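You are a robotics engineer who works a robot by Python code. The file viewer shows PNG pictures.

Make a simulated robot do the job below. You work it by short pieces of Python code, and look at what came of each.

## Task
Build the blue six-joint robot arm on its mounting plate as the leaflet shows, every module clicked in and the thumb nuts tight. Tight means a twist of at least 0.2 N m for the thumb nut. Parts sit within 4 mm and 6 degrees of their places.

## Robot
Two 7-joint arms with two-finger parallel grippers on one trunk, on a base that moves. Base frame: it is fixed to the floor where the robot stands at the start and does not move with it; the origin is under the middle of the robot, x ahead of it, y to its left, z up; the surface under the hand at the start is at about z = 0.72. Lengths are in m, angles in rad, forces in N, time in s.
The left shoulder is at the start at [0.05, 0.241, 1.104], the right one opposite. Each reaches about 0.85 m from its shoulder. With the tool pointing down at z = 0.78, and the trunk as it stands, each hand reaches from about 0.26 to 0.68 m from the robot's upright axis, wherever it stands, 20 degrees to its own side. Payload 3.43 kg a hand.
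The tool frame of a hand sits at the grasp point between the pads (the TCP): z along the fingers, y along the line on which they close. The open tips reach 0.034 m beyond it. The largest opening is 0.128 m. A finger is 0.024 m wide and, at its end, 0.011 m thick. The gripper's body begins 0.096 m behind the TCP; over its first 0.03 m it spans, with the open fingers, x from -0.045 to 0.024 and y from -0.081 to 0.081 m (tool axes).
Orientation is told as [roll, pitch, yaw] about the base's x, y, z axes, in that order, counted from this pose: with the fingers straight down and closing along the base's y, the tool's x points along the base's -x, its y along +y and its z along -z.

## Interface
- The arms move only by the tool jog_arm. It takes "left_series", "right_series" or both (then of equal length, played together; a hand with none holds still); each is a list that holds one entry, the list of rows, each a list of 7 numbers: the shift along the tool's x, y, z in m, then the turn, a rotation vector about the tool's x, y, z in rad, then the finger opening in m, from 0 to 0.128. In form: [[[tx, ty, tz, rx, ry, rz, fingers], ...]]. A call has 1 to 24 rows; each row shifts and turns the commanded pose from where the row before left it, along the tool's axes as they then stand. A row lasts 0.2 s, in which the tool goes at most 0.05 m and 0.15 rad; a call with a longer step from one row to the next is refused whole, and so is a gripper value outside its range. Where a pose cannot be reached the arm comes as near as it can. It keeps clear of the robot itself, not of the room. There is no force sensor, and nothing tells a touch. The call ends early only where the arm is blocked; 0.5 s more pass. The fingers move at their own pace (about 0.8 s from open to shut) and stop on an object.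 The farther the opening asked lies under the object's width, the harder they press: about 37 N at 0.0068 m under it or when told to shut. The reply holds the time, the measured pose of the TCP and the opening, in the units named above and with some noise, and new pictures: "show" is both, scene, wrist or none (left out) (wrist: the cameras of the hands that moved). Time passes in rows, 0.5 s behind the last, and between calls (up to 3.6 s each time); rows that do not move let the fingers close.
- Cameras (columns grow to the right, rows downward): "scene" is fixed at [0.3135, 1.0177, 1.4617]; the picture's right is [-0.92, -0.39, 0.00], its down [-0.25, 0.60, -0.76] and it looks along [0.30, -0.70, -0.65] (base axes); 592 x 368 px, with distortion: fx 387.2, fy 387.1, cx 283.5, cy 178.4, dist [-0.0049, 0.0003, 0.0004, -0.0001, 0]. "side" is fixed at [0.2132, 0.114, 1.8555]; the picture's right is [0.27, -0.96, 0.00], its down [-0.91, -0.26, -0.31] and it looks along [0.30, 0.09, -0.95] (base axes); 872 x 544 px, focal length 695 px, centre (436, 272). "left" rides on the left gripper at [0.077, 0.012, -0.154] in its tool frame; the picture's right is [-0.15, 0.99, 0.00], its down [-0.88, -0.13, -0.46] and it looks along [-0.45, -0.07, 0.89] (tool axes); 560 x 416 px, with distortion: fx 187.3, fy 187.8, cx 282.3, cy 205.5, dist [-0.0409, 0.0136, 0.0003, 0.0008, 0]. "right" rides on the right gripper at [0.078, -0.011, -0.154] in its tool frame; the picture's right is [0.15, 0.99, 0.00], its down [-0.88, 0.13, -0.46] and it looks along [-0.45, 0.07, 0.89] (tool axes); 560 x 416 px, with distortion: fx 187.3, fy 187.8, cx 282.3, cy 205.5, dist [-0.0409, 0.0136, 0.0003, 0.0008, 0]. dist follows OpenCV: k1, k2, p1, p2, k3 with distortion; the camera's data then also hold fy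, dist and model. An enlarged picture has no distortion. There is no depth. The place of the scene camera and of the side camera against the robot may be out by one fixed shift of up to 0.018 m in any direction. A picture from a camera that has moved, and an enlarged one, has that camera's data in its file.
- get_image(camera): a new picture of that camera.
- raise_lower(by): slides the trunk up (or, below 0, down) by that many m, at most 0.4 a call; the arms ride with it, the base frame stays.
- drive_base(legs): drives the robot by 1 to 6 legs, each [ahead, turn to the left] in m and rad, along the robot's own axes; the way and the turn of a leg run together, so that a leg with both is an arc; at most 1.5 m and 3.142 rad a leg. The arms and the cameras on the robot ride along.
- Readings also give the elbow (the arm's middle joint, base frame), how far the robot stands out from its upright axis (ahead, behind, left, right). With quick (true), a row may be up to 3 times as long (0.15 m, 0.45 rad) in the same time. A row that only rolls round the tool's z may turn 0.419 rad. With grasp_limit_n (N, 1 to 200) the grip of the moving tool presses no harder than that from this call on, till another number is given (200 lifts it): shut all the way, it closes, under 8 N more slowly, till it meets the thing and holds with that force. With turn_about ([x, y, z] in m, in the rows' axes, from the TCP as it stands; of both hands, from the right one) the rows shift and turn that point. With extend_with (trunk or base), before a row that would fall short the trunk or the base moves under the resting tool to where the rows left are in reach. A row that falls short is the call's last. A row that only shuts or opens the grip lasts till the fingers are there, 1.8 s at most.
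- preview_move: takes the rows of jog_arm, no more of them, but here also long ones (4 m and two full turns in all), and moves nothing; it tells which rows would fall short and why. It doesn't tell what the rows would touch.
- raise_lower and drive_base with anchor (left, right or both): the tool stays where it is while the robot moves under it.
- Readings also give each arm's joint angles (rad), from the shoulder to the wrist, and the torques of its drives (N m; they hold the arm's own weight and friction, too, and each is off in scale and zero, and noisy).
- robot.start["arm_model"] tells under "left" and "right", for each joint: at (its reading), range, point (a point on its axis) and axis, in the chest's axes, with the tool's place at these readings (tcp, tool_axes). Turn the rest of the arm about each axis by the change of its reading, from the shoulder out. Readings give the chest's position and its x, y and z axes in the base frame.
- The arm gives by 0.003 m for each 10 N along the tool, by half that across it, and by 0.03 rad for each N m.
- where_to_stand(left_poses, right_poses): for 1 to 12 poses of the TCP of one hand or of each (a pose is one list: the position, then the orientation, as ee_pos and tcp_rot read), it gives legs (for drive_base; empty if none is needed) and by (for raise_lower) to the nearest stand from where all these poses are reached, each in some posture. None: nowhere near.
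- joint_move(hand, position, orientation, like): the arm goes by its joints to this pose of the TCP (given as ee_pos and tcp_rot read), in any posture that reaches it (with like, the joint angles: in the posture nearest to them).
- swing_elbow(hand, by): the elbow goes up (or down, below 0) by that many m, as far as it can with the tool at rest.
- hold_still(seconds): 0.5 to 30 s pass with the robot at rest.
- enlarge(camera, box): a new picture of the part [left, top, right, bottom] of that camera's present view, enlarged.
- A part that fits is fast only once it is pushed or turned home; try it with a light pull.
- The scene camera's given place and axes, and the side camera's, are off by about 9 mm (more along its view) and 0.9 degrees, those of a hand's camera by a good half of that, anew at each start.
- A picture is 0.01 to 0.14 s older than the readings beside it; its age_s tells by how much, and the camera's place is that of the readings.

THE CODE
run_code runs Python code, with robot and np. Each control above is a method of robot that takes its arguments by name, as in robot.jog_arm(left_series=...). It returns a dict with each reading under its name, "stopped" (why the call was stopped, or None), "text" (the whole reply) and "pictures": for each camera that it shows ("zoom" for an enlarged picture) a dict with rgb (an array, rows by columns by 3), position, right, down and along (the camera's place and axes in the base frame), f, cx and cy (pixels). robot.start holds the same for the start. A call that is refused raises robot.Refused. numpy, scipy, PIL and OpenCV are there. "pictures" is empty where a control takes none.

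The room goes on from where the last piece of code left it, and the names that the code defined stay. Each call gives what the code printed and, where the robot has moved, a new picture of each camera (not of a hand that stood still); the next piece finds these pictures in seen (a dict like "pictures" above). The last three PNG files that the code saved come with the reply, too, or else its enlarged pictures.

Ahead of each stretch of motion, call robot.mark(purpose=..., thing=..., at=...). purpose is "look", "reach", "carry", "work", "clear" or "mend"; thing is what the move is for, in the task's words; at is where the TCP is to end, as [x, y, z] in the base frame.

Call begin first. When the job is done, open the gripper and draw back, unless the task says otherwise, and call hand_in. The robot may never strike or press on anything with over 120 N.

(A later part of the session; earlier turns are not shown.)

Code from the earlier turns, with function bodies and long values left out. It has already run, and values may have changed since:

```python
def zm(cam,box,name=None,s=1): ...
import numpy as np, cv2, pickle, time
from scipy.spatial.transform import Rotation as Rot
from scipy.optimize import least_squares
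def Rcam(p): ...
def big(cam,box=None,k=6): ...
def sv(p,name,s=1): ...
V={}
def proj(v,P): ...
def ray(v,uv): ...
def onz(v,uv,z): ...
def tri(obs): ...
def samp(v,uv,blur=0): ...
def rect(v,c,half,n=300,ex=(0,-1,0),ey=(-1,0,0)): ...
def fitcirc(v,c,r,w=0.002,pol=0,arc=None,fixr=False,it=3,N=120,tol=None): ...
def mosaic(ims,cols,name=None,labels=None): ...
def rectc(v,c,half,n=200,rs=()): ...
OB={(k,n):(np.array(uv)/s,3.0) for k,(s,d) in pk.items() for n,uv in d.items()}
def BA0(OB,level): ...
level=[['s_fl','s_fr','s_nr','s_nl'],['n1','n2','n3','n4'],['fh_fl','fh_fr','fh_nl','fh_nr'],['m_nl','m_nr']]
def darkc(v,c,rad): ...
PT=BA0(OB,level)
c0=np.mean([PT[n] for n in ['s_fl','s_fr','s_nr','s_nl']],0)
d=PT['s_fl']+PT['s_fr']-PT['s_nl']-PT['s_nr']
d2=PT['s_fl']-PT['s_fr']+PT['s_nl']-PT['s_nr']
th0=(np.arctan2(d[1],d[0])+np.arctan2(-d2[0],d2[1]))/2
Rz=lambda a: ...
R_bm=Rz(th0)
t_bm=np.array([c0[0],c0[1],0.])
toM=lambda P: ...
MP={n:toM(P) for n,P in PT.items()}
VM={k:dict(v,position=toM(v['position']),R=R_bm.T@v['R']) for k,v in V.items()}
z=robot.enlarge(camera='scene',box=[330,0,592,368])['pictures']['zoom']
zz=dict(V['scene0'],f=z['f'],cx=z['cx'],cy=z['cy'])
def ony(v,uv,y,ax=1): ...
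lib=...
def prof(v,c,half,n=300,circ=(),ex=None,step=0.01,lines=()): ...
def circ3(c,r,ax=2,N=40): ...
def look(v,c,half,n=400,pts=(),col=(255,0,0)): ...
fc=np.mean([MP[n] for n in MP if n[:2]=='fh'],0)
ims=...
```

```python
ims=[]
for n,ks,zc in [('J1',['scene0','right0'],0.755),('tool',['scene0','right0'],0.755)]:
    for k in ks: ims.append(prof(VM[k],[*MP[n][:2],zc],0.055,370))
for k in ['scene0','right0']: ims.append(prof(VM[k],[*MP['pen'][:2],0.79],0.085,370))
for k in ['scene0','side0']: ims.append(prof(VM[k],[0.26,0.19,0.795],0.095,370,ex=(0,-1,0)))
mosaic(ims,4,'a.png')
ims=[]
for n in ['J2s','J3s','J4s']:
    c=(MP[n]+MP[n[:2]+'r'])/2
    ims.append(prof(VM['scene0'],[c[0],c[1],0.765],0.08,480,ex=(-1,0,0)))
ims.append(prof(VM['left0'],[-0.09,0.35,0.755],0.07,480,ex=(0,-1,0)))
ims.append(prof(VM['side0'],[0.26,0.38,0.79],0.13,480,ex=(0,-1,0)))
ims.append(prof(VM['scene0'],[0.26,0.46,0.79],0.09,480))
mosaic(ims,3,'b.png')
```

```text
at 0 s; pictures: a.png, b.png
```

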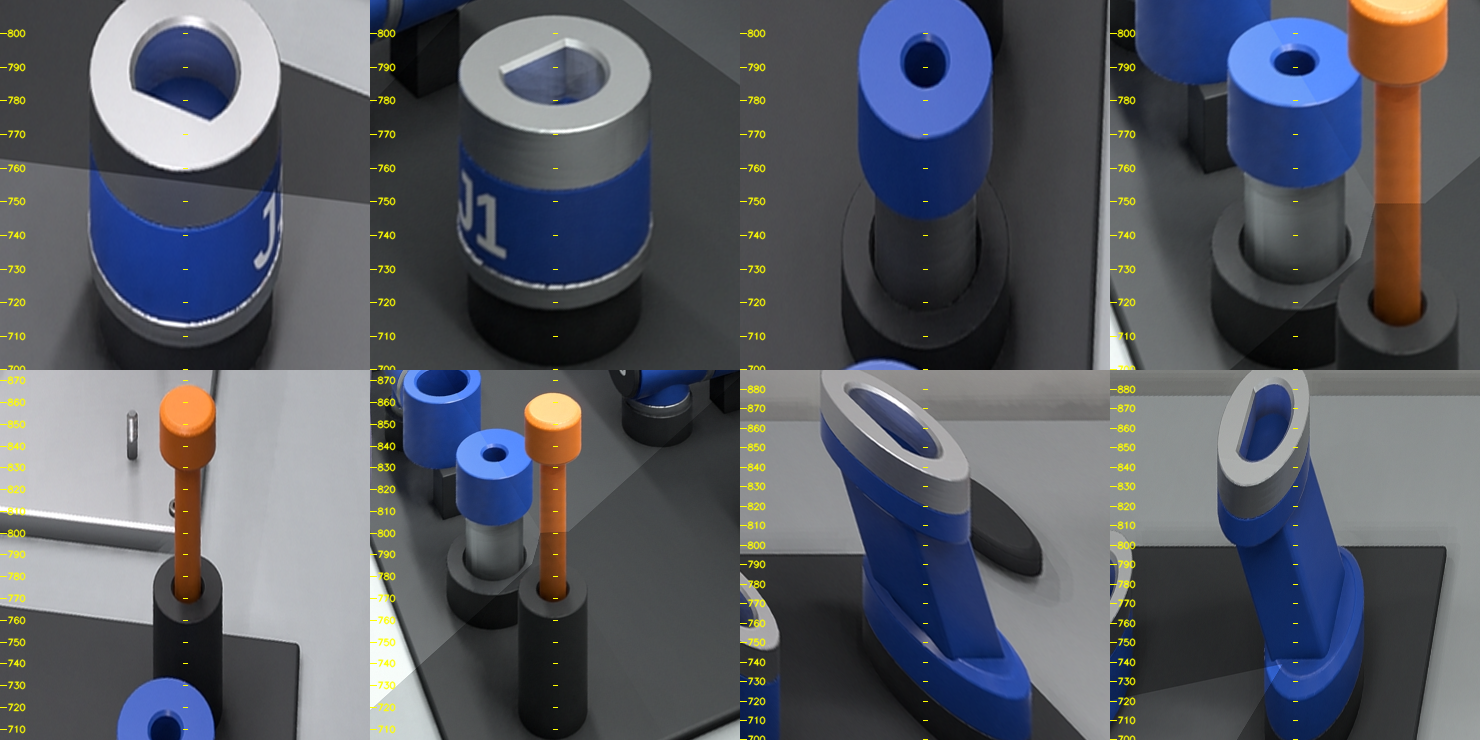

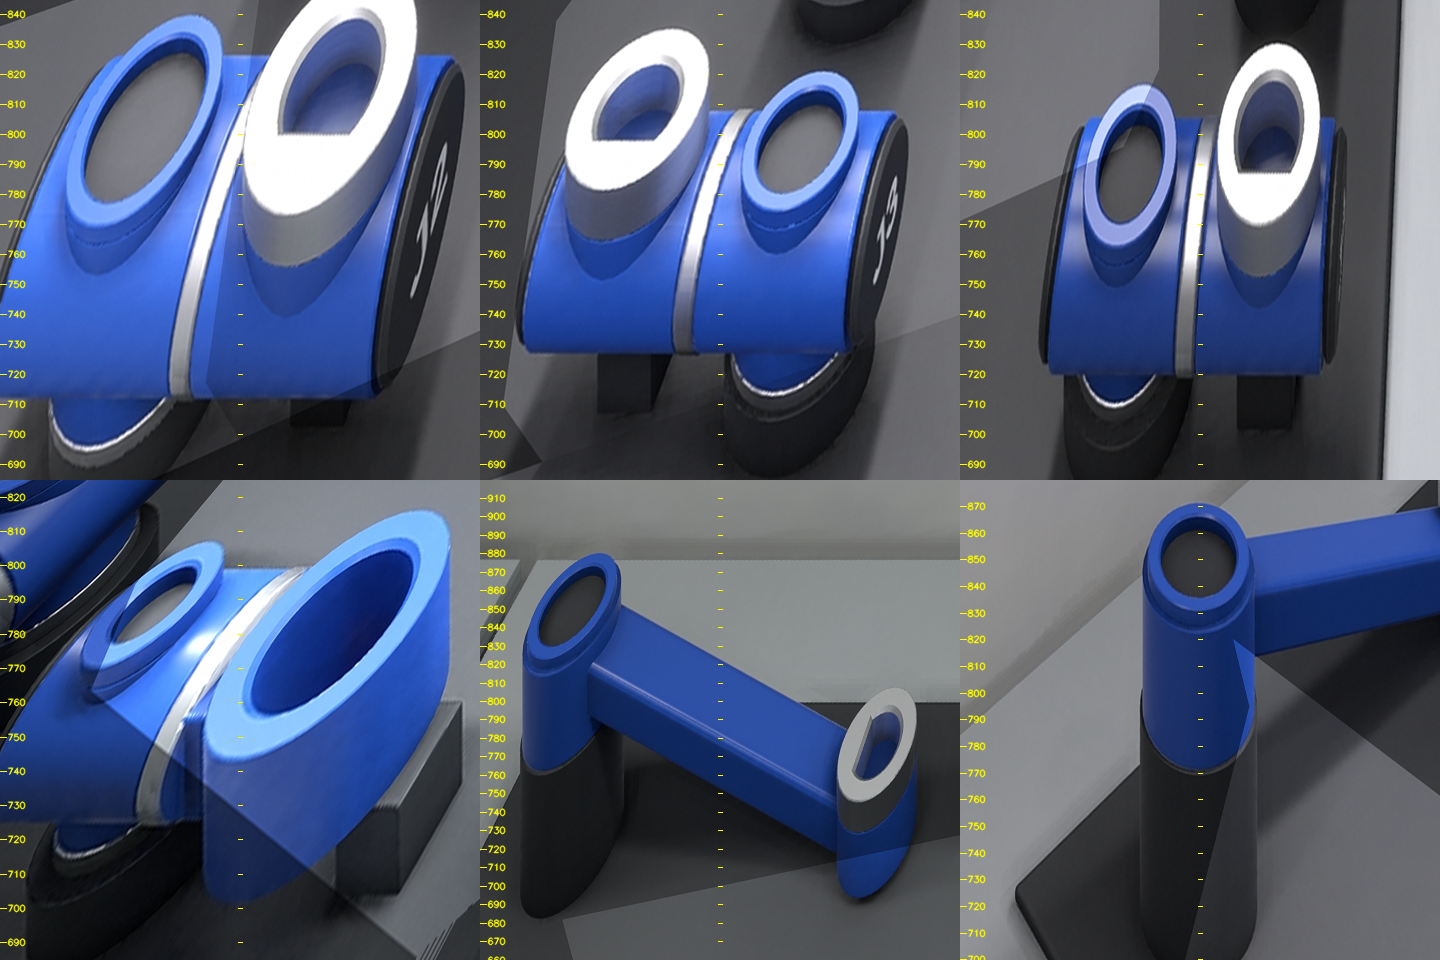

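```python
def cylfit(cam,vc,z1,z2,ax=1):
    p=cam['position']; h=abs(p[ax]-vc); a1=np.arctan2(p[2]-z1,h); a2=np.arctan2(p[2]-z2,h); a=(a1+a2)/2
    return p[2]-h*np.tan(a), h/np.cos(a)*np.sin(abs(a1-a2)/2)
print(cylfit(VM['scene0'],0.4402,.826,.712),cylfit(VM['scene0'],0.3202,.8078,.727),cylfit(VM['scene0'],0.4603,.8055,.720),cylfit(VM['left0'],-0.0896,.799,.7245,0))
print({k:VM[k]['position'] for k in VM})
def lk(k,c,half,pts,n=480): return look(VM[k],c,half,n,pts)
ua=lambda v0:[circ3([.2604,.2061,.8638],.022),circ3([.2604,v0,.7355],.025),circ3([.2604,v0,.7655],.025),circ3([.2604,v0,.7175],.024)]
ims=[lk('side0',[.26,.19,.79],.07,ua(.1802)),lk('scene0',[.26,.19,.79],.085,ua(.1802))]
ims+=[lk('left0',[-.09,.35,.755],.07,[circ3([-.0896,.3753,.7355],.018),circ3([-.0896,.3753,.7889],.012),circ3([-.0896,.3222,.741],.023),circ3([-.0896,.3753,.7605],.019,1)])]
ims+=[lk('right0',[.055,.32,.755],.07,[circ3([.0553,.3202,.7355],.022),circ3([.0553,.3202,.7988],.018)])]
ims+=[lk('left0',[.12,.44,.755],.07,[circ3([.1205,.4402,.7355],.0265),circ3([.1205,.4402,.8067],.021)])]
ims+=[lk('left0',[-.055,.46,.755],.06,[circ3([-.0546,.4603,.7355],.019),circ3([-.0546,.4603,.7909],.015)])]
mosaic(ims,3,'a.png')
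```

```text
(np.float64(0.7726172330333761), np.float64(0.027907732986089492)) (np.float64(0.7689476239607396), np.float64(0.02394386988478998)) (np.float64(0.76482647768135), np.float64(0.01994410520848428)) (np.float64(0.7645075775592648), np.float64(0.019126095424820216))
{'side0': array([-0.3922, -0.0603,  1.845 ]), 'scene0': array([-0.1694,  0.8233,  1.4507]), 'left0': array([-0.311 ,  0.0598,  1.1313]), 'right0': array([-0.292 , -0.2947,  1.1671])}
at 0 s; pictures: a.png
```

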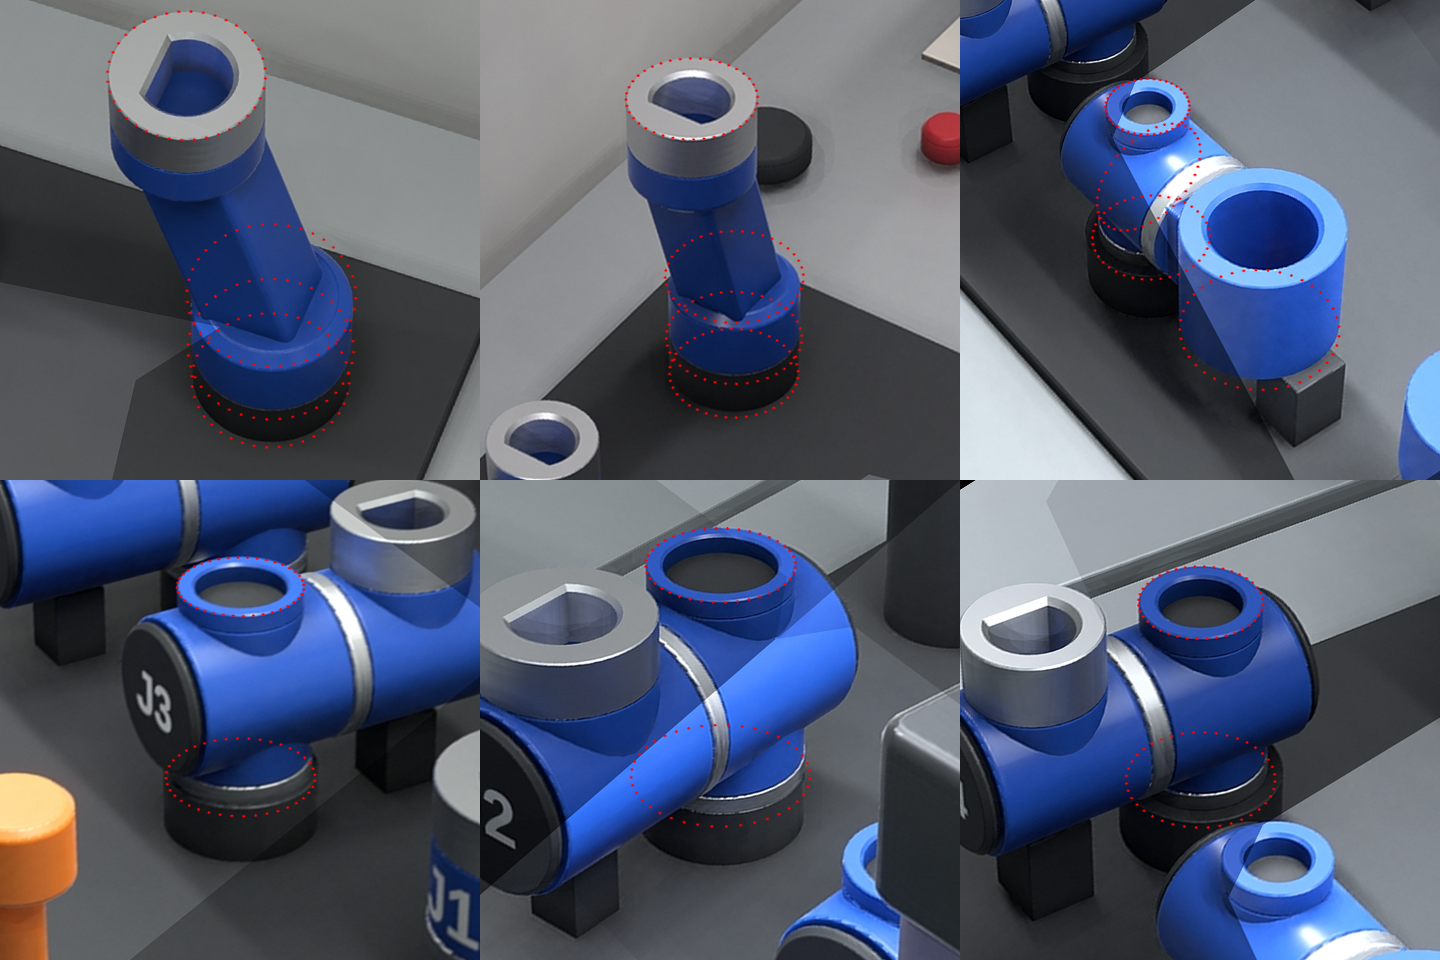

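```python
lib=r'''
AM=robot.start['arm_model']
def _rv(a,t):
    K=np.array([[0,-a[2],a[1]],[a[2],0,-a[0]],[-a[1],a[0],0]]); return np.eye(3)+np.sin(t)*K+(1-np.cos(t))*K@K
KM={}
for h in AM:
    m=AM[h]; ax=np.array(m['axis']); ax/=np.linalg.norm(ax,axis=1)[:,None]
    u,s,vt=np.linalg.svd(np.array(m['tool_axes']).T)
    KM[h]=dict(q0=np.array(m['at']),rg=np.array(m['range']),pt=np.array(m['point']),ax=ax,tcp=np.array(m['tcp']),R=u@vt)
def fk(h,q,full=False):
    m=KM[h]; R=np.eye(3); t=np.zeros(3); P=np.zeros((7,3)); A=np.zeros((7,3))
    for i in range(7):
        P[i]=R@m['pt'][i]+t; A[i]=R@m['ax'][i]
        Ri=_rv(m['ax'][i],q[i]-m['q0'][i]); t=t+R@(m['pt'][i]-Ri@m['pt'][i]); R=R@Ri
    p=R@m['tcp']+t; Rt=R@m['R']
    if full:
        J=np.r_[np.cross(A,p-P).T,A.T]; return p,Rt,J,P
    return p,Rt
def logR(R): return Rot.from_matrix(R).as_rotvec()
def ik(h,p,R,q,it=40,pull=0.0,marg=0.03):
    rg=KM[h]['rg']; lo,hi=rg[:,0]+marg,rg[:,1]-marg; q=np.array(q,float)
    for k in range(it):
        pp,RR,J,P=fk(h,q,True); e=np.r_[p-pp,0.3*logR(R@RR.T)]; J=J*np.array([1,1,1,.3,.3,.3])[:,None]
        if np.abs(e).max()<2e-5 and (pull==0 or k>it*0.6): break
        w=np.ones(7)
        for _ in range(3):
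            Jw=J*w; Ji=(w[:,None]*Jw.T)@np.linalg.inv(Jw@Jw.T+1e-5*np.eye(6)+0.02*(e@e)*np.eye(6)); dq=Ji@e
            if pull and k<it*0.6:
                g=(np.exp(-(q-rg[:,0])/0.2)-np.exp(-(rg[:,1]-q)/0.2)); g[6]=0
                dq+=w*((np.eye(7)-Ji@J)@g)*pull
            bad=((q+dq>hi)&(q>=hi-1e-9))|((q+dq<lo)&(q<=lo+1e-9))
            if not bad.any(): break
            w[bad]=0
        dq*=min(1,0.5/max(np.abs(dq).max(),1e-9)); q=np.clip(q+dq,lo,hi)
    pp,RR=fk(h,q); return q,float(np.linalg.norm(np.r_[p-pp,0.3*logR(R@RR.T)]))
R0T=np.diag([-1.,1,-1])
def rpy2R(a): return Rot.from_euler('xyz',a).as_matrix()@R0T
def R2rpy(R): return Rot.from_matrix(R@R0T).as_euler('xyz')
def TR(yaw=0,tilt=0):
    """tool pose: yaw about z (deg), then the tips tilted forward (away from the camera's side) by tilt"""
    return Rot.from_euler('z',yaw,degrees=True).as_matrix()@Rot.from_euler('y',-tilt,degrees=True).as_matrix()@R0T
def margin(h,q):
    rg=KM[h]['rg']; return np.minimum(q-rg[:,0],rg[:,1]-q)
'''
open('lib4.py','w').write(lib); exec(lib)
s=robot.start
for h in ['left','right']:
    p,R=fk(h,np.array(s[h+'_joint angles'])); print(p+s['chest position'],s[h+'_ee_pos'],R2rpy(R),s[h+'_tcp_rot'])
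print(TR(0,30))
# caps
CAP={}
for n,c,r in [('cFA',(0.315,0.068),.019),('btn',(0.258,0.0225),.011),('cJ2',(0.166,0.042),.021),('cJ3',(0.159,-0.516),.018),('cJ5',(0.095,-0.513),.012),('cJ4',(0.285,-0.502),.015)]:
    CAP[n]=(np.array(c),r)
ims=[]
for k in ['side0','scene0']:
    for n,(c,r) in CAP.items(): ims.append(prof(VM[k],[*c,0.725],0.03,240,step=0.005) if k=='scene0' else rectc(VM[k],[*c,0.728],0.03,240,[r]))
mosaic(ims,6,'a.png')
for nm,a,b in [('tl',(570,20),(291,114)),('tr',(1002,67),(380,17)),('bl',(544,267),(392,267)),('br',(905,310),(452,149))]:
    print(nm,tri([(VM['side0'],np.array(a)/.25),(VM['scene0'],np.array(b)/.3)]))
print('table far',onz(VM['scene0'],np.array([16,571])/.3,0.7155),onz(VM['side0'],np.array([1023,133])/.25,0.7155))
```

```text
[0.3718 0.2363 0.9765] [0.3711, 0.2352, 0.9758] [0.     0.0002 0.0017] [0.001, -0.001, 0.002]
[ 0.432  -0.0865  1.0133] [0.432, -0.0881, 1.014] [-0.0001 -0.0012  0.0005] [-0.001, 0.002, -0.001]
[[-0.866  0.     0.5  ]
 [ 0.     1.     0.   ]
 [-0.5    0.    -0.866]]
tl [ 0.2622 -0.0278  0.9806]
tr [ 0.2626 -0.4469  0.9786]
bl [ 0.114  -0.0281  0.7233]
br [ 0.1153 -0.4498  0.7156]
table far [0.3621 0.5779 0.7155] [ 0.3706 -0.5889  0.7155]
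at 0 s; pictures: a.png
```

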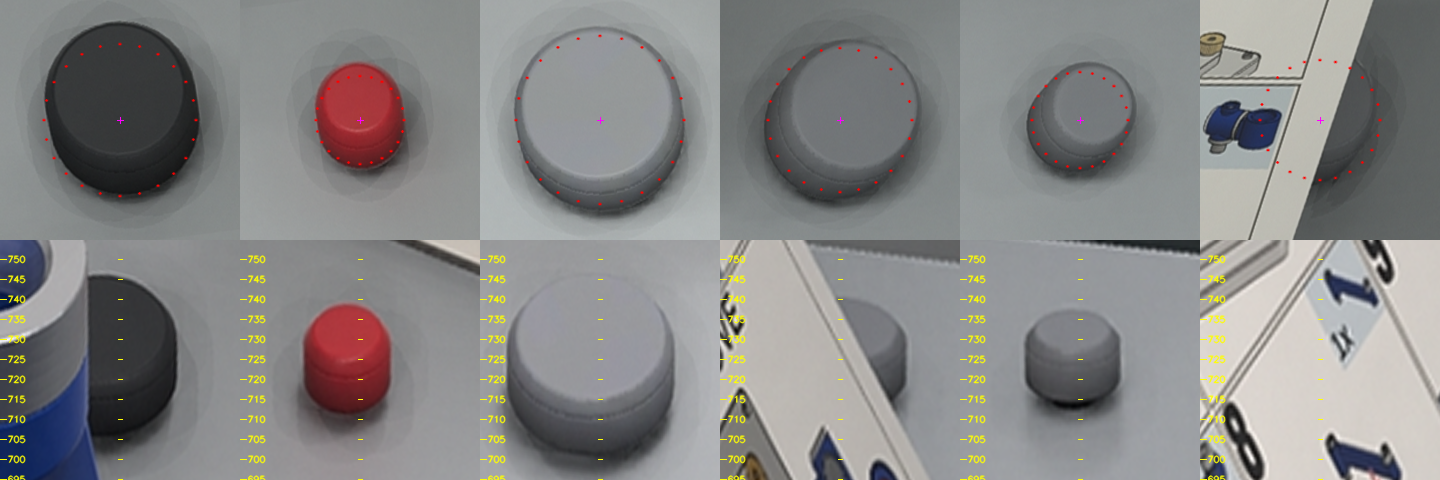

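```python
seeds={h:[np.array(robot.start['left_joint angles']),np.array([0.9,0.5,-0.6,1.6,-1.0,1.0,0]),np.array([2.2,0.9,-1.5,1.5,-1.4,1.9,0]),np.array([1.6,1.4,-1.8,1.8,-1.0,1.7,0])] for h in ['left','right']}
def feas(h,stand,tip,R,back=0.034):
    u,v,hd,zc=stand; Rc=Rz(np.radians(hd)); p=Rc.T@(np.array(tip)-back*R[:,2]-[u,v,zc]); RR=Rc.T@R
    best=None
    for s in seeds[h]:
        pp,R1=fk(h,s); s=s.copy(); a=np.arctan2((R1.T@RR)[1,0],(R1.T@RR)[0,0]); s[6]=(s[6]-a*np.sign(-KM[h]['ax'][6][2]*-1)+np.pi)%(2*np.pi)-np.pi; s[6]=np.clip(s[6],-2.9,2.9)
        q,e=ik(h,p,RR,s,it=50,pull=0.15)
        m=margin(h,q).min() if e<1e-3 else -e*10
        if best is None or m>best[0]: best=(m,q,fk(h,q,True)[3][3])
        if m>0.25: break
    return best
JOB=[('right','flange',(-0.109,-0.332,0.735),(0,0,0.775),[(-90,0,85),(-120,0,55),(-60,0,115)]),
('right','n1',(-0.15,-0.131,0.718),(-0.046,-0.046,0.74),[(0,0,0)]),
('right','n3',(0.053,-0.419,0.718),(0.046,0.046,0.74),[(0,0,0)]),
('right','n4',(-0.027,-0.526,0.718),(0.046,-0.046,0.74),[(0,0,0)]),
('left','btn',(0.258,0.0225,0.725),(0,0.042,0.77),[(-55,35,-90),(-75,25,-90),(-90,10,-90)]),
('left','J1',(0.08,0.205,0.755),(0,0,0.80),[(0,0,0),(-45,0,-45)]),
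('left','J2',(0.12,0.44,0.755),(0,0,0.85),[(0,0,0),(0,20,0)]),
('left','UA',(0.26,0.19,0.78),(-0.062,0.01,0.95),[(0,30,0),(0,45,0),(-90,0,-90),(-90,-20,-90),(90,0,90)]),
('left','J3',(0.055,0.32,0.755),(-0.062,0.026,1.06),[(0,0,0),(0,20,0),(0,35,0)]),
('left','FA',(0.26,0.46,0.80),(-0.008,0.026,1.125),[(-90,0,-90),(-90,15,-90),(90,0,90),(90,15,90)]),
('left','J4',(-0.055,0.46,0.75),(-0.008,-0.139,1.115),[(0,0,0),(0,20,0)]),
('left','J5',(-0.09,0.375,0.75),(-0.054,-0.139,1.18),[(-90,0,-90),(-90,20,-90),(-90,40,-90)]),
('left','tool',(-0.09,0.235,0.775),(-0.054,-0.192,1.26),[(-90,20,-60),(-90,40,-60)]),
('left','pen',(-0.09,0.16,0.84),(-0.054,-0.192,1.345),[(-90,30,-60),(-90,50,-60)]),
('left','cJ2',(0.166,0.042,0.725),(0,0,0.90),[(-45,45,-90),(-45,55,-90)]),
('left','cFA',(0.315,0.068,0.725),(-0.008,0.026,1.17),[(-45,25,-70),(-45,40,-70)]),
('right','cJ3',(0.159,-0.516,0.725),(-0.062,0.026,1.10),[(20,0,0),(20,25,0),(20,40,0)]),
('right','cJ4',(0.285,-0.5,0.725),(-0.008,-0.139,1.15),[(30,25,90),(30,40,90),(90,0,0)]),
('right','cJ5',(0.095,-0.513,0.725),(-0.054,-0.139,1.21),[(0,0,0),(0,25,0)])]
def ev(stand,names=None):
    print(stand)
    for h,n,a,b,opts in JOB:
        if names and n not in names: continue
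        print('  %-6s'%n,' | '.join('%d/%d: %.2f %.2f'%(y,t,feas(h,stand,a,TR(y,t))[0],feas(h,stand,b,TR(y2,t))[0]) for y,t,y2 in opts))
t0=time.time(); ev((-0.39,0.05,-20,1.2)); print(time.time()-t0); ev((-0.39,0.0,0,1.2))
```

```text
(-0.39, 0.05, -20, 1.2)
  flange -90/0: 0.65 0.25 | -120/0: 0.65 0.04 | -60/0: 0.65 0.35
  n1     0/0: 0.47 0.53
  n3     0/0: -0.09 0.10
  n4     0/0: 0.03 0.37
  btn    -55/35: 0.03 0.25 | -75/25: 0.55 0.07 | -90/10: 0.62 0.03
  J1     0/0: 0.61 0.62 | -45/0: 0.29 0.62
  J2     0/0: 0.32 0.57 | 0/20: 0.62 0.36
  UA     0/30: 0.46 0.11 | 0/45: 0.48 0.11 | -90/0: 0.69 0.30 | -90/-20: 0.50 0.25 | 90/0: 0.69 0.34
  J3     0/0: 0.52 0.39 | 0/20: 0.27 0.19 | 0/35: 0.20 0.09
  FA     -90/0: 0.72 0.03 | -90/15: 0.43 0.03 | 90/0: 0.72 0.32 | 90/15: 0.66 0.29
  J4     0/0: 0.42 0.34 | 0/20: 0.26 0.39
  J5     -90/0: 0.17 0.03 | -90/20: 0.39 0.03 | -90/40: 0.28 0.03
  tool   -90/20: 0.09 0.38 | -90/40: 0.32 0.57
  pen    -90/30: -0.16 0.37 | -90/50: 0.17 0.58
  cJ2    -45/45: 0.40 0.13 | -45/55: 0.51 0.27
  cFA    -45/25: 0.03 0.37 | -45/40: 0.09 0.16
  cJ3    20/0: -0.90 0.37 | 20/25: -0.57 0.44 | 20/40: -0.18 0.30
  cJ4    30/25: -1.39 0.39 | 30/40: -1.17 0.47 | 90/0: -1.67 0.31
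  cJ5    0/0: -0.54 0.27 | 0/25: 0.09 0.39
8.378076314926147
(-0.39, 0.0, 0, 1.2)
  flange -90/0: 0.33 0.03 | -120/0: 0.33 0.38 | -60/0: 0.33 0.39
  n1     0/0: 0.29 0.67
  n3     0/0: 0.27 0.42
  n4     0/0: -0.03 0.70
  btn    -55/35: 0.44 0.51 | -75/25: -0.16 0.29 | -90/10: -0.51 0.14
  J1     0/0: 0.71 0.63 | -45/0: 0.03 0.57
  J2     0/0: 0.09 0.58 | 0/20: 0.36 0.49
  UA     0/30: 0.58 0.16 | 0/45: 0.12 0.10 | -90/0: -0.10 0.03 | -90/-20: -0.28 0.34 | 90/0: -0.10 0.51
  J3     0/0: 0.58 0.43 | 0/20: 0.53 0.29 | 0/35: 0.41 0.12
  FA     -90/0: -0.43 0.15 | -90/15: -0.68 0.11 | 90/0: -0.46 0.35 | 90/15: -0.24 0.29
  J4     0/0: 0.28 0.17 | 0/20: 0.47 0.21
  J5     -90/0: 0.40 0.10 | -90/20: 0.62 0.04 | -90/40: 0.77 0.04
  tool   -90/20: 0.32 0.23 | -90/40: 0.55 0.46
  pen    -90/30: 0.21 0.29 | -90/50: 0.40 0.52
  cJ2    -45/45: 0.26 0.43 | -45/55: 0.44 0.54
  cFA    -45/25: -0.17 0.03 | -45/40: 0.51 0.03
  cJ3    20/0: 0.37 0.41 | 20/25: 0.55 0.44 | 20/40: 0.77 0.29
  cJ4    30/25: -0.55 0.31 | 30/40: -0.43 0.45 | 90/0: -0.99 0.28
  cJ5    0/0: -0.45 0.24 | 0/25: 0.19 0.29
at 0 s; pictures: none, as the robot has not moved
```

```python
lib=r'''
from scipy.optimize import brentq
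Z0={}
for h in KM:
    p,R,J,P=fk(h,np.zeros(7),True); A=J[3:].T
    def isect(ix):
        M=sum(np.eye(3)-np.outer(A[i],A[i]) for i in ix); b=sum((np.eye(3)-np.outer(A[i],A[i]))@P[i] for i in ix); return np.linalg.solve(M,b)
    S=isect([0,1,2]); W=isect([4,5,6]); Z0[h]=dict(A=A,S=S,W=W,E=P[3],R=R,w=R.T@(W-p))
def _sp1(k,p,q):
    p=p-k*(k@p); q=q-k*(k@q); return np.arctan2(k@np.cross(p,q),p@q)
def _three(a1,a2,a3,R):
    q=R@a3; c=a1@a2; al=(c*(a2@a3)-a1@q)/(c*c-1); be=(c*(a1@q)-a2@a3)/(c*c-1); x=np.cross(a1,a2); g2=(1-al*al-be*be-2*al*be*c)/(x@x)
    out=[]
    for sg in (1,-1):
        z=al*a1+be*a2+sg*np.sqrt(max(g2,0))*x; t2=_sp1(a2,a3,z); t1=_sp1(a1,z,q)
        M=(_rv(a1,t1)@_rv(a2,t2)).T@R; out.append([t1,t2,_sp1(a3,a2,M@a2)])
    return out
def ikall(h,p,R,psis=np.radians(np.arange(-180,180,6)),mg=0.0):
    z=Z0[h]; A=z['A']; W=p+R@z['w']; d=np.linalg.norm(W-z['S']); rg=KM[h]['rg']
    wf=lambda q4:_rv(A[3],q4)@(z['W']-z['E'])+z['E']-z['S']
    f=lambda q4:np.linalg.norm(wf(q4))-d
    if f(0.15)<0 or f(rg[3,1])>0: return []
    q4=brentq(f,0.15,rg[3,1]); w0=wf(q4)/d; n=(W-z['S'])/d
    e0=z['E']-z['S']; e0=e0-w0*(w0@e0); e0/=np.linalg.norm(e0); F0=np.c_[w0,e0,np.cross(w0,e0)]
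    dn=np.array([0,0,-1.]); dn=dn-n*(n@dn); dn/=np.linalg.norm(dn); sd=np.cross(n,dn)*(1 if h=='left' else -1)
    out=[]; R4=_rv(A[3],q4)
    for ps in psis:   # 0: elbow down, +90: elbow out
        e=np.cos(ps)*dn+np.sin(ps)*sd; Rs=np.c_[n,e,np.cross(n,e)]@F0.T
        for a in _three(A[0],A[1],A[2],Rs):
            if ((a<rg[:3,0]+mg)|(a>rg[:3,1]-mg)).any(): continue
            for b in _three(A[4],A[5],A[6],(Rs@R4).T@R@z['R'].T):
                if ((b<rg[4:,0]+mg)|(b>rg[4:,1]-mg)).any(): continue
                out.append((ps,np.r_[a,q4,b],z['S']+Rs@(z['E']-z['S'])))
    return out
def swivel(h,q):
    z=Z0[h]; p,R,J,P=fk(h,q,True); W=p+R@z['w']; n=W-z['S']; n/=np.linalg.norm(n)
    dn=np.array([0,0,-1.]); dn=dn-n*(n@dn); dn/=np.linalg.norm(dn); sd=np.cross(n,dn)*(1 if h=='left' else -1); e=P[3]-z['S']
    return np.arctan2(e@sd,e@dn)
'''
open('lib5.py','w').write(lib); exec(lib)
print(Z0['left'])
for h in ['left','right']:
    q=np.array(s[h+'_joint angles']); print(np.degrees(swivel(h,q))); p,R=fk(h,q); o=ikall(h,p,R,[swivel(h,q)]); print(q,[x[1] for x in o],[fk(h,x[1])[0]-p for x in o])
def feas(h,stand,tip,R,back=0.034):
    u,v,hd,zc=stand; Rc=Rz(np.radians(hd)); p=Rc.T@(np.array(tip)-back*R[:,2]-[u,v,zc]); RR=Rc.T@R
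    o=[x for x in ikall(h,p,RR,np.radians(np.arange(0,180,6))) if x[1][5]>0]
    if not o: return '   ----     '
    m=[margin(h,x[1]).min() for x in o]; i=int(np.argmax(m)); ps=[np.degrees(x[0]) for x in o]
    return '%.2f(%3d-%3d)'%(m[i],min(ps),max(ps))
def ev(stand,names=None):
    print(stand)
    for h,n,a,b,opts in JOB:
        if names and n not in names: continue
        print('  %-6s'%n,' | '.join('%3d/%2d: %s %s'%(y,t,feas(h,stand,a,TR(y,t)),feas(h,stand,b,TR(y2,t))) for y,t,y2 in opts))
ev((-0.38,0.03,-20,1.2)); ev((-0.38,0.03,10,1.2),['J4','J5','tool','pen','cJ2','cFA','cJ3','cJ4','cJ5'])
```

```text
{'A': array([[ 0.    , -1.    ,  0.    ],
       [ 1.    ,  0.    ,  0.0001],
       [-0.0001, -0.0001,  1.    ],
       [ 0.    , -1.    , -0.0001],
       [-0.0001, -0.0001,  1.    ],
       [ 0.    , -1.    , -0.0001],
       [ 0.    , -0.0001,  1.    ]]), 'S': array([0.05  , 0.2411, 0.    ]), 'W': array([ 0.05  ,  0.2412, -0.61  ]), 'E': array([ 0.07  ,  0.2411, -0.31  ]), 'R': array([[-1.    ,  0.    , -0.    ],
       [ 0.    ,  1.    ,  0.0001],
       [ 0.    ,  0.0001, -1.    ]]), 'w': array([-0.   ,  0.   , -0.236])}
82.21913551030956
[ 1.677  0.991 -1.312  2.094 -1.34   1.84  -1.998] [array([ 1.677 ,  0.9912, -1.312 ,  2.094 ,  1.8016, -1.8398,  1.1434]), array([ 1.677 ,  0.9912, -1.312 ,  2.094 , -1.34  ,  1.84  , -1.9982])] [array([-0.0001,  0.    ,  0.0001]), array([ 0.    ,  0.0001, -0.    ])]
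80.00181421534168
[ 1.688  0.426 -1.253  1.681 -1.417  1.92  -1.843] [array([ 1.6883,  0.4259, -1.2534,  1.6809,  1.7248, -1.9197,  1.2987]), array([ 1.6883,  0.4259, -1.2534,  1.6809, -1.4168,  1.9197, -1.8429])] [array([ 0.    , -0.    ,  0.0001]), array([-0.    ,  0.0001,  0.    ])]
(-0.38, 0.03, -20, 1.2)
  flange -90/ 0: 0.59( 18-126) 0.30( 18-138) | -120/ 0: 0.59( 18-126) 0.14( 18-138) | -60/ 0: 0.59( 18-126) 0.32( 18-138)
  n1       0/ 0: 0.46( 24-138) 0.51( 18-150)
  n3       0/ 0: 0.07( 18-108) 0.06( 36-102)
  n4       0/ 0: 0.22( 18-138) 0.35( 18-144)
  btn    -55/35: 0.38(  0-138) 0.38(  0-119) | -75/25: 0.64(  0-138) 0.35(  0-126) | -90/10: 0.74( 12-144) 0.20( 12-132)
  J1       0/ 0: 0.56( 29-150) 0.54( 42-144) | -45/ 0: 0.33( 29-150) 0.54( 42-144)
  J2       0/ 0: 0.26( 18-174) 0.48( 54-144) |   0/20: 0.64( 12-174) 0.28( 59-156)
  UA       0/30: 0.49( 36-126) 0.03( 90-174) |   0/45:    ----      0.04(108-150) | -90/ 0: 0.73( 18-138) 0.26( 66-168) | -90/-20: 0.56(  0-138) 0.29( 84-174) |  90/ 0: 0.79( 18-138) 0.26( 66-168)
  J3       0/ 0: 0.50( 29-174) 0.32( 78-162) |   0/20: 0.26( 29-144) 0.12( 90-162) |   0/35: 0.03(  0- 48) 0.01(108-168)
  FA     -90/ 0: 0.78( 18-132) 0.17( 84-156) | -90/15: 0.41(  6-144) 0.12( 59-138) |  90/ 0: 0.78( 18-132) 0.51( 84-156) |  90/15: 0.74( 36-132) 0.42(102-168)
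  J4       0/ 0: 0.44( 29-174) 0.48( 78-174) |   0/20: 0.31(  0-174) 0.44( 90-174)
  J5     -90/ 0: 0.18( 24-168) 0.19( 90-174) | -90/20: 0.42( 36-174) 0.25( 59-168) | -90/40: 0.77( 42-174) 0.32( 36-150)
  tool   -90/20: 0.09( 24-174) 0.48( 78-174) | -90/40: 0.34( 29-174) 0.65( 66-156)
  pen    -90/30:    ----      0.45( 78-162) | -90/50: 0.18( 24-174) 0.58( 66-150)
  cJ2    -45/45: 0.22(  0-132) 0.18(  0-150) | -45/55: 0.41(  0-132) 0.23(  0-156)
  cFA    -45/25: 0.27(  6-138) 0.32( 59-119) | -45/40: 0.39(  0-138) 0.12( 36-138)
  cJ3     20/ 0:    ----      0.32( 78-174) |  20/25:    ----      0.38( 84-168) |  20/40: 0.23(  0-150) 0.34( 90-168)
  cJ4     30/25:    ----      0.65( 54-150) |  30/40:    ----      0.72( 36-138) |  90/ 0:    ----      0.52( 84-174)
  cJ5      0/ 0:    ----      0.39( 96-174) |   0/25: 0.29(  6-138) 0.48( 84-150)
(-0.38, 0.03, 10, 1.2)
  J4       0/ 0: 0.39( 18-156)    ----      |   0/20: 0.46(  6-150)    ----     
  J5     -90/ 0: 0.46( 29-150)    ----      | -90/20: 0.64( 24-162) 0.20(108-174) | -90/40: 0.95( 29-132) 0.44(108-174)
  tool   -90/20: 0.40( 18-126)    ----      | -90/40: 0.59( 12-126) 0.29( 72-162)
  pen    -90/30: 0.30( 18-132) 0.06(108-144) | -90/50: 0.46( 12-126) 0.38( 72-162)
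  cJ2    -45/45: 0.43(  0-138) 0.55(  0-144) | -45/55: 0.48(  0-132) 0.68(  0-138)
  cFA    -45/25:    ----      0.24( 54-174) | -45/40:    ----      0.30( 36-162)
  cJ3     20/ 0: 0.53( 18-144) 0.51( 78-168) |  20/25: 0.77(  0-138) 0.23( 96-162) |  20/40: 1.05(  0-150) 0.10(108-162)
  cJ4     30/25:    ----      0.44( 54-138) |  30/40:    ----      0.42( 36-138) |  90/ 0:    ----      0.33( 84-138)
  cJ5      0/ 0: 0.22( 18- 66) 0.26( 90-138) |   0/25: 0.37(  0-174) 0.22( 90-150)
at 0 s; pictures: none, as the robot has not moved
```

```python
NOM={}
for h,off in [('left',[0.077,0.012,-0.154]),('right',[0.078,-0.011,-0.154])]:
    v=V[h+'0']; NOM[h]=(np.array(off),R0T.T@v['R0']); print(NOM[h])
def fingerpts(w=0.128,zs=(0.034,-0.09)):
    P=[]
    for sy in (1,-1):
        for sx in (1,-1): P.append(np.c_[np.full(50,sx*.012),np.full(50,sy*w/2),np.linspace(*zs,50)])
        P.append(np.c_[np.linspace(-.012,.012,12),np.full(12,sy*w/2),np.full(12,zs[0])])
    return np.vstack(P)
def crop(v,uv,half,s=2,pts=None):
    n=int(2*half*s); g=(np.arange(n)+.5)/s-half
    im=np.ascontiguousarray(np.clip(samp(v,np.stack(np.meshgrid(uv[0]+g,uv[1]+g),-1)),0,255).astype(np.uint8))
    if pts is not None:
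        for q in (np.asarray(pts)-uv+half)*s-.5:
            if np.abs(q).max()<1e4: cv2.circle(im,(int(q[0]*16),int(q[1]*16)),12,(255,0,0),-1,cv2.LINE_AA,4)
    return im
ims=[]
for h in ['left','right']:
    v=dict(V[h+'0'],position=NOM[h][0],R=NOM[h][1])
    for sy in (-1,1):
        uv=proj(v,[0,sy*.064,-0.02]); im=crop(v,uv,300,1.1,proj(v,fingerpts())); ims.append((255*(im/255.)**0.6).astype(np.uint8))
mosaic(ims,2,'a.png');
```

```text
(array([ 0.077,  0.012, -0.154]), array([[-0.1449, -0.8804, -0.4516],
       [ 0.9894, -0.1289, -0.0663],
       [ 0.0002, -0.4564,  0.8897]]))
(array([ 0.078, -0.011, -0.154]), array([[ 0.1461, -0.8807, -0.4506],
       [ 0.9893,  0.1307,  0.0653],
       [ 0.0014, -0.4553,  0.8903]]))
at 0 s; pictures: a.png
```

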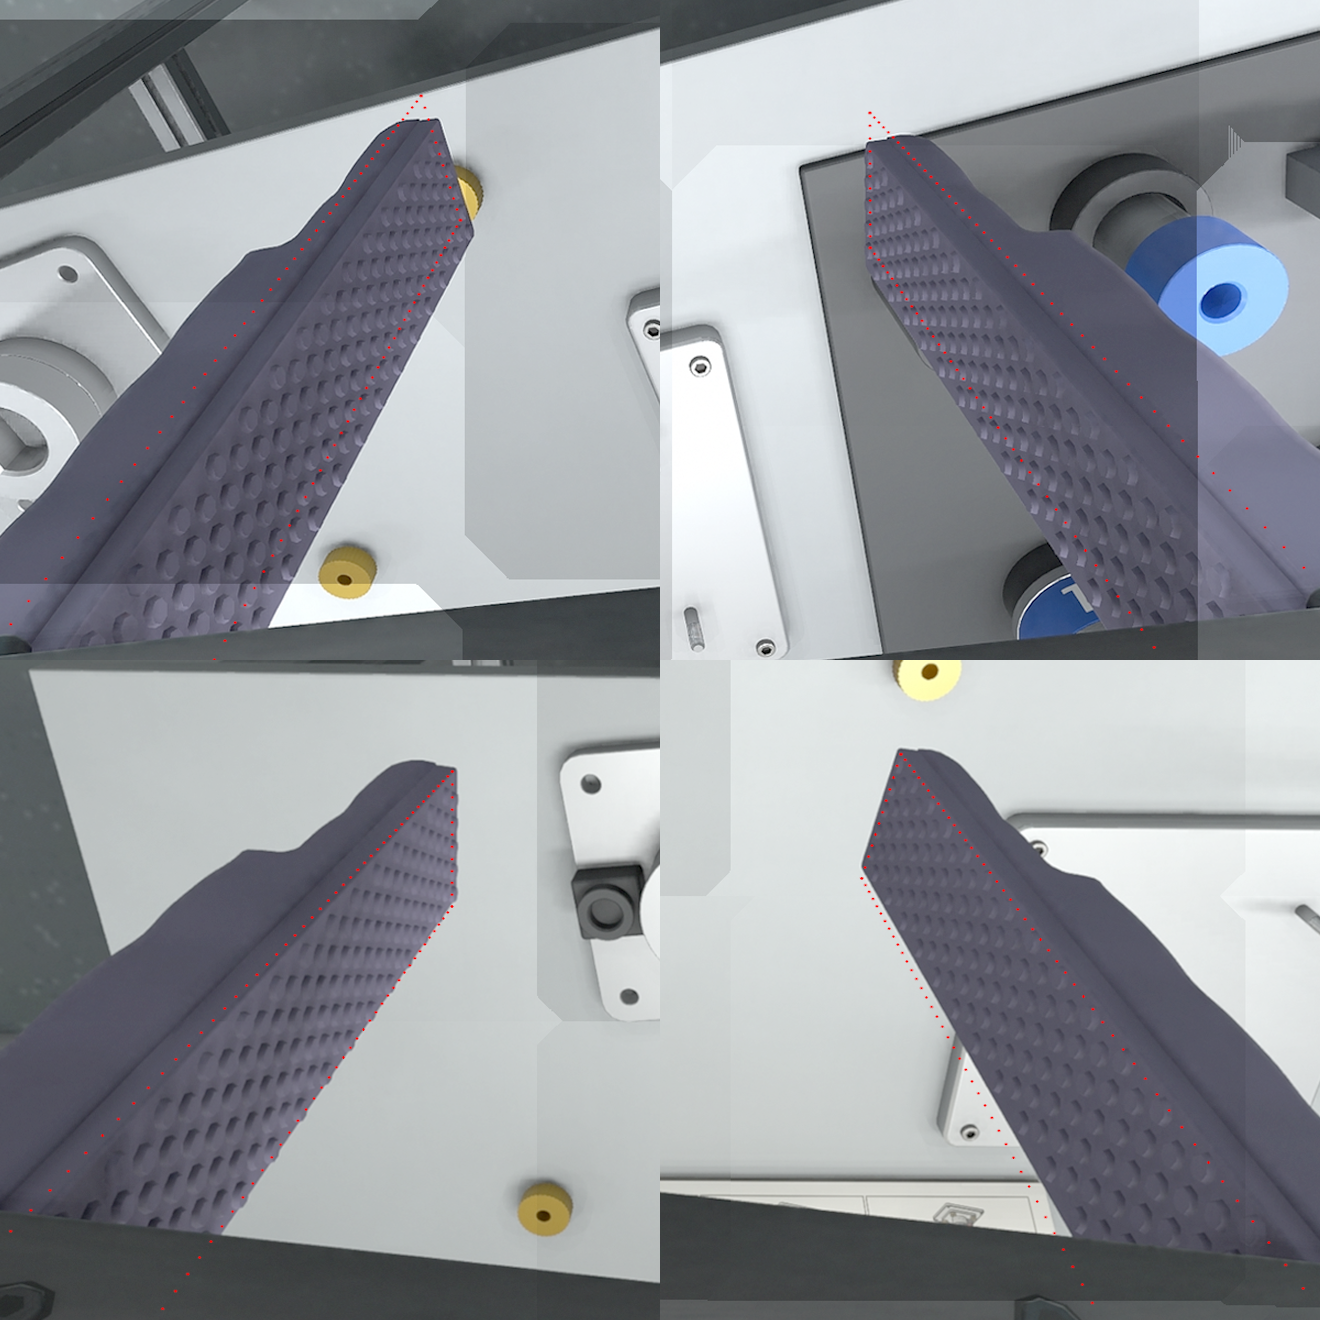

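```python
tp={('left',-1):[(438,119),(473,235)],('left',1):[(206,143),(208,270)],('right',-1):[(456,108),(456,239)],('right',1):[(240,88),(203,206)]}
TP={}; ims=[]
for (h,sy),pp in tp.items():
    v=dict(V[h+'0'],position=NOM[h][0],R=NOM[h][1]); uv=proj(v,[0,sy*.064,-0.02])
    for sx,p in zip((1,-1),pp):
        TP[h,sy,sx]=uv-300+np.array(p)/1.1; im=crop(v,TP[h,sy,sx],30,5,[TP[h,sy,sx]]); ims.append((255*(im/255.)**0.6).astype(np.uint8))
mosaic(ims,4,'a.png');
```

```text
at 0 s; pictures: a.png
```

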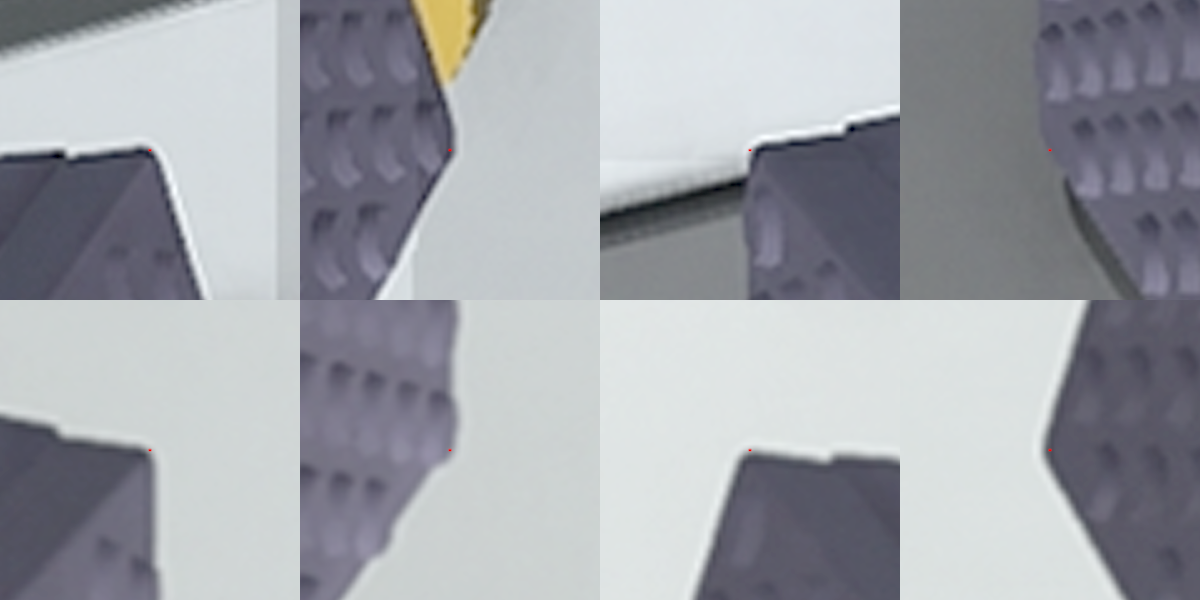

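```python
adj={('left',-1,1):(.6,-.4),('left',-1,-1):(1.0,-.4),('left',1,1):(.2,-.4),('left',1,-1):(-1.2,-1.5),('right',-1,1):(.6,0),('right',-1,-1):(.4,.6),('right',1,1):(-1.6,-.2),('right',1,-1):(-1.4,-.2)}
FT={k:TP[k]+adj[k] for k in TP}
SCW={'left':np.array([(231,402),(354,389),(680,356),(823,342)])/.4,'right':np.array([(20,296),(191,314),(576,353),(722,369)])/.45}
ims=[]
for h in SCW:
    for p in SCW[h]:
        im=crop(V[h+'0'],p,50,3,[p]); ims.append((255*(im/255.)**0.45).astype(np.uint8))
mosaic(ims,4,'a.png');
lib=r'''
def slerpR(Ra,Rb,s): return Ra@Rot.from_rotvec(s*logR(Ra.T@Rb)).as_matrix()
LOG=[]; ST={}
def note(r,tag=''):
    ST.update({k:v for k,v in r.items() if k not in('pictures','text')}); LOG.append((tag,dict(ST)))
    if r.get('stopped'): print('STOPPED:',r['stopped'])
    return r
def rd(h,s=None):
    s=s or ST; return np.array(s[h+'_ee_pos']),rpy2R(s[h+'_tcp_rot'])
def chest(s=None):
    s=s or ST; u,_,vt=np.linalg.svd(np.array(s['chest axes']).T); return np.array(s['chest position']),u@vt
def rdfk(h,s=None):
    s=s or ST; c,Rc=chest(s); p,R=fk(h,np.array(s[h+'_joint angles'])); return c+Rc@p,Rc@R
'''
open('lib6.py','w').write(lib); exec(lib); note(robot.start,'start');
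```

```text
at 0 s; pictures: a.png
```

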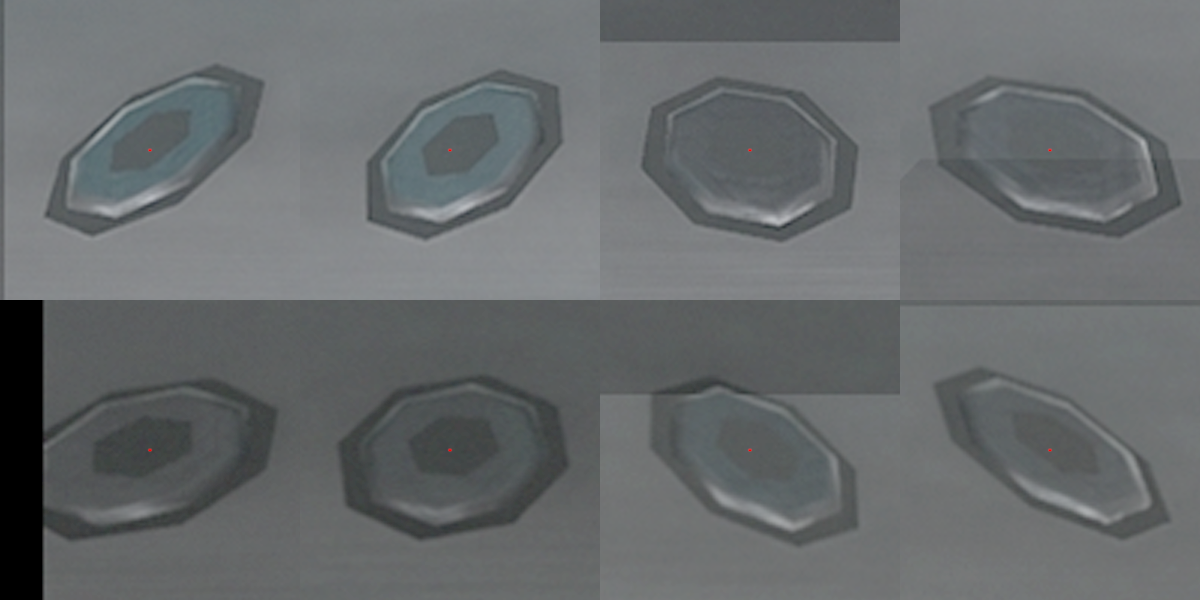

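```python
SC={'left':SCW['left']+np.array([(1.4,-.2),(4.6,1.4),(.3,2.8),(2,2)]),'right':SCW['right']+np.array([(-2.2,2.8),(.9,2.2),(1.7,3.7),(.6,1)])}
lib=r'''
def pose6(x,R0=np.eye(3),p0=0): return p0+x[:3],Rot.from_rotvec(x[3:6]).as_matrix()@R0
def nrm(v,uv): return (np.asarray(uv)-[v['cx'],v['cy']])/v['f']
def pn(p,R,P):
    q=(np.asarray(P)-p)@R; return q[...,:2]/q[...,2:]
HE={h:NOM[h] for h in NOM}
STAND={}   # id -> (t,R): base = R@map+t
HV=[]      # hand views: dict(h, st, p,R (reading, base), pc,Rc (camera in map), L (sqrt information))
def pnp(v,P,uv,sig):
    """refine the view's pose in the map; returns sqrt information too"""
    p0,R0=v['position'].copy(),v['R'].copy(); n=nrm(v,uv); sig=np.asarray(sig)[:,None]
    def f(x):
        p,R=pose6(x,R0,p0); return np.r_[((pn(p,R,P)-n)/sig).ravel(),x[:3]/0.02,x[3:]/0.05]
    s=least_squares(f,np.zeros(6),loss='soft_l1',x_scale=1e-3); v['position'],v['R']=pose6(s.x,R0,p0)
    H=s.jac.T@s.jac; return np.linalg.cholesky(H).T,np.linalg.norm(s.fun[:-6].reshape(-1,2),axis=1)
def calib(show=True):
    sts=sorted({w['st'] for w in HV}); hs=['left','right']; ns=len(sts)
    S0={s:STAND[s] for s in sts}; g0=np.array([0.0115,0.064,0.024,-0.09,0.025,0.047])
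    def unpack(x):
        he={h:pose6(x[6*i:6*i+6],NOM[h][1],NOM[h][0]) for i,h in enumerate(hs)}
        st={s:pose6(x[18+6*i:24+6*i],S0[s][1],S0[s][0]) for i,s in enumerate(sts)}
        return he,g0+x[12:18],st
    def verr(w,he,st):
        t,Rb=st[w['st']]; p=Rb.T@(w['p']-t); R=Rb.T@w['R']; pc=p+R@he[w['h']][0]; Rc=R@he[w['h']][1]
        return np.r_[pc-w['pc'],logR(Rc@w['Rc'].T)],pc-p
    he,g,st=unpack(np.zeros(18+6*ns))
    for w in HV:
        a=verr(w,he,st)[1]; A=np.eye(6); A[:3,3:]=-np.array([[0,-a[2],a[1]],[a[2],0,-a[0]],[-a[1],a[0],0]])
        C=np.linalg.inv(w['L'].T@w['L'])+A@np.diag([SIGP**2]*3+[SIGR**2]*3)@A.T; w['W']=np.linalg.cholesky(np.linalg.inv(C)).T
    def f(x):
        he,g,st=unpack(x); r=[]
        for h in hs:
            v=V[h+'0']; p,R=he[h]
            for sy in (-1,1):
                for sx in (1,-1): r+=list((pn(p,R,[sx*g[0],sy*g[1],0.034])-nrm(v,FT[h,sy,sx]))/0.001)
            for uv,y in zip(SC[h],[-g[5],-g[4],g[4],g[5]]): r+=list((pn(p,R,[g[2],y,g[3]])-nrm(v,uv))/0.001)
        for i in range(2): r+=list(x[6*i:6*i+3]/0.003)+list(x[6*i+3:6*i+6]/0.006)
        r+=list(x[12:18]/[0.001,0.0005,0.001,0.02,0.02,0.02])
        for s in sts: r+=list(st[s][1][2,:2]/0.0005)+[(st[s][0][2]-st[sts[0]][0][2])/0.0003]
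        for w in HV: r+=list(w['W']@verr(w,he,st)[0])
        return np.array(r)
    s=least_squares(f,np.zeros(18+6*ns),loss='soft_l1',f_scale=2,x_scale=1e-3); he,g,st=unpack(s.x); HE.update(he); STAND.update(st)
    if show:
        sd=np.sqrt(np.diag(np.linalg.inv(s.jac.T@s.jac)))
        for i,h in enumerate(hs): print(h,'d mm',np.round(s.x[6*i:6*i+3]*1e3,2),'mrad',np.round(s.x[6*i+3:6*i+6]*1e3,1),'sd',np.round(sd[6*i:6*i+6]*1e3,1))
        print('g',g,'finger rms',np.sqrt(np.mean(s.fun[:32]**2)).round(2))
        for i,k in enumerate(sts): print('stand',k,st[k][0],np.round(np.degrees(logR(st[k][1])),3),'sd',np.round(sd[18+6*i:24+6*i]*1e3,1))
        for w in HV[-int(show) if show is not True else 0:]:
            p,R=tcp_of(w); t,Rb=st[w['st']]; print(' ',w['h'],w.get('tag'),'vis-read',np.round((p-Rb.T@(w['p']-t))*1e3,1),np.round(logR(R@(Rb.T@w['R']).T)*1e3,1))
def tcp_of(w):
    R=w['Rc']@HE[w['h']][1].T; return w['pc']-R@HE[w['h']][0],R
SIGP,SIGR=0.0006,0.0012
def fuse(h,s=None):
    p,R=rd(h,s); p2,R2=rdfk(h,s); return (p+p2)/2,slerpR(R,R2,0.5)
'''
open('lib7.py','w').write(lib); exec(lib)
STAND[0]=(t_bm,R_bm)
for h in ['left','right']:
    v=VM[h+'0']; ns=[n for (k,n) in OB if k==h+'0' and OB[k,n][1]<2]
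    P=np.array([MP[n] for n in ns]); L,e=pnp(v,P,[OB[h+'0',n][0] for n in ns],0.0002/np.linalg.norm(P-v['position'],axis=1))
    p,R=fuse(h); HV.append(dict(h=h,st=0,p=p,R=R,pc=v['position'],Rc=v['R'],L=L,tag='start'))
calib()
```

```text
left d mm [ 5.79  0.   -2.38] mrad [ 3.  -2.7 -2.7] sd [0.6 0.2 1.2 0.7 1.2 0.9]
right d mm [-1.26 -2.19 -1.11] mrad [-9.8  1.7 -0.9] sd [0.5 0.2 1.2 0.8 1.1 0.9]
g [ 0.0116  0.0637  0.023  -0.1026  0.0287  0.0523] finger rms 0.38
stand 0 [0.605  0.2306 0.0015] [ 0.004 -0.001  7.711] sd [0.9 0.7 1.3 0.4 0.5 1.1]
  left start vis-read [0.2 0.2 0.3] [-0.8  0.3 -0.5]
  right start vis-read [-0.2 -0.3 -0.3] [0.  0.  0.8]
at 0 s; pictures: none, as the robot has not moved
```

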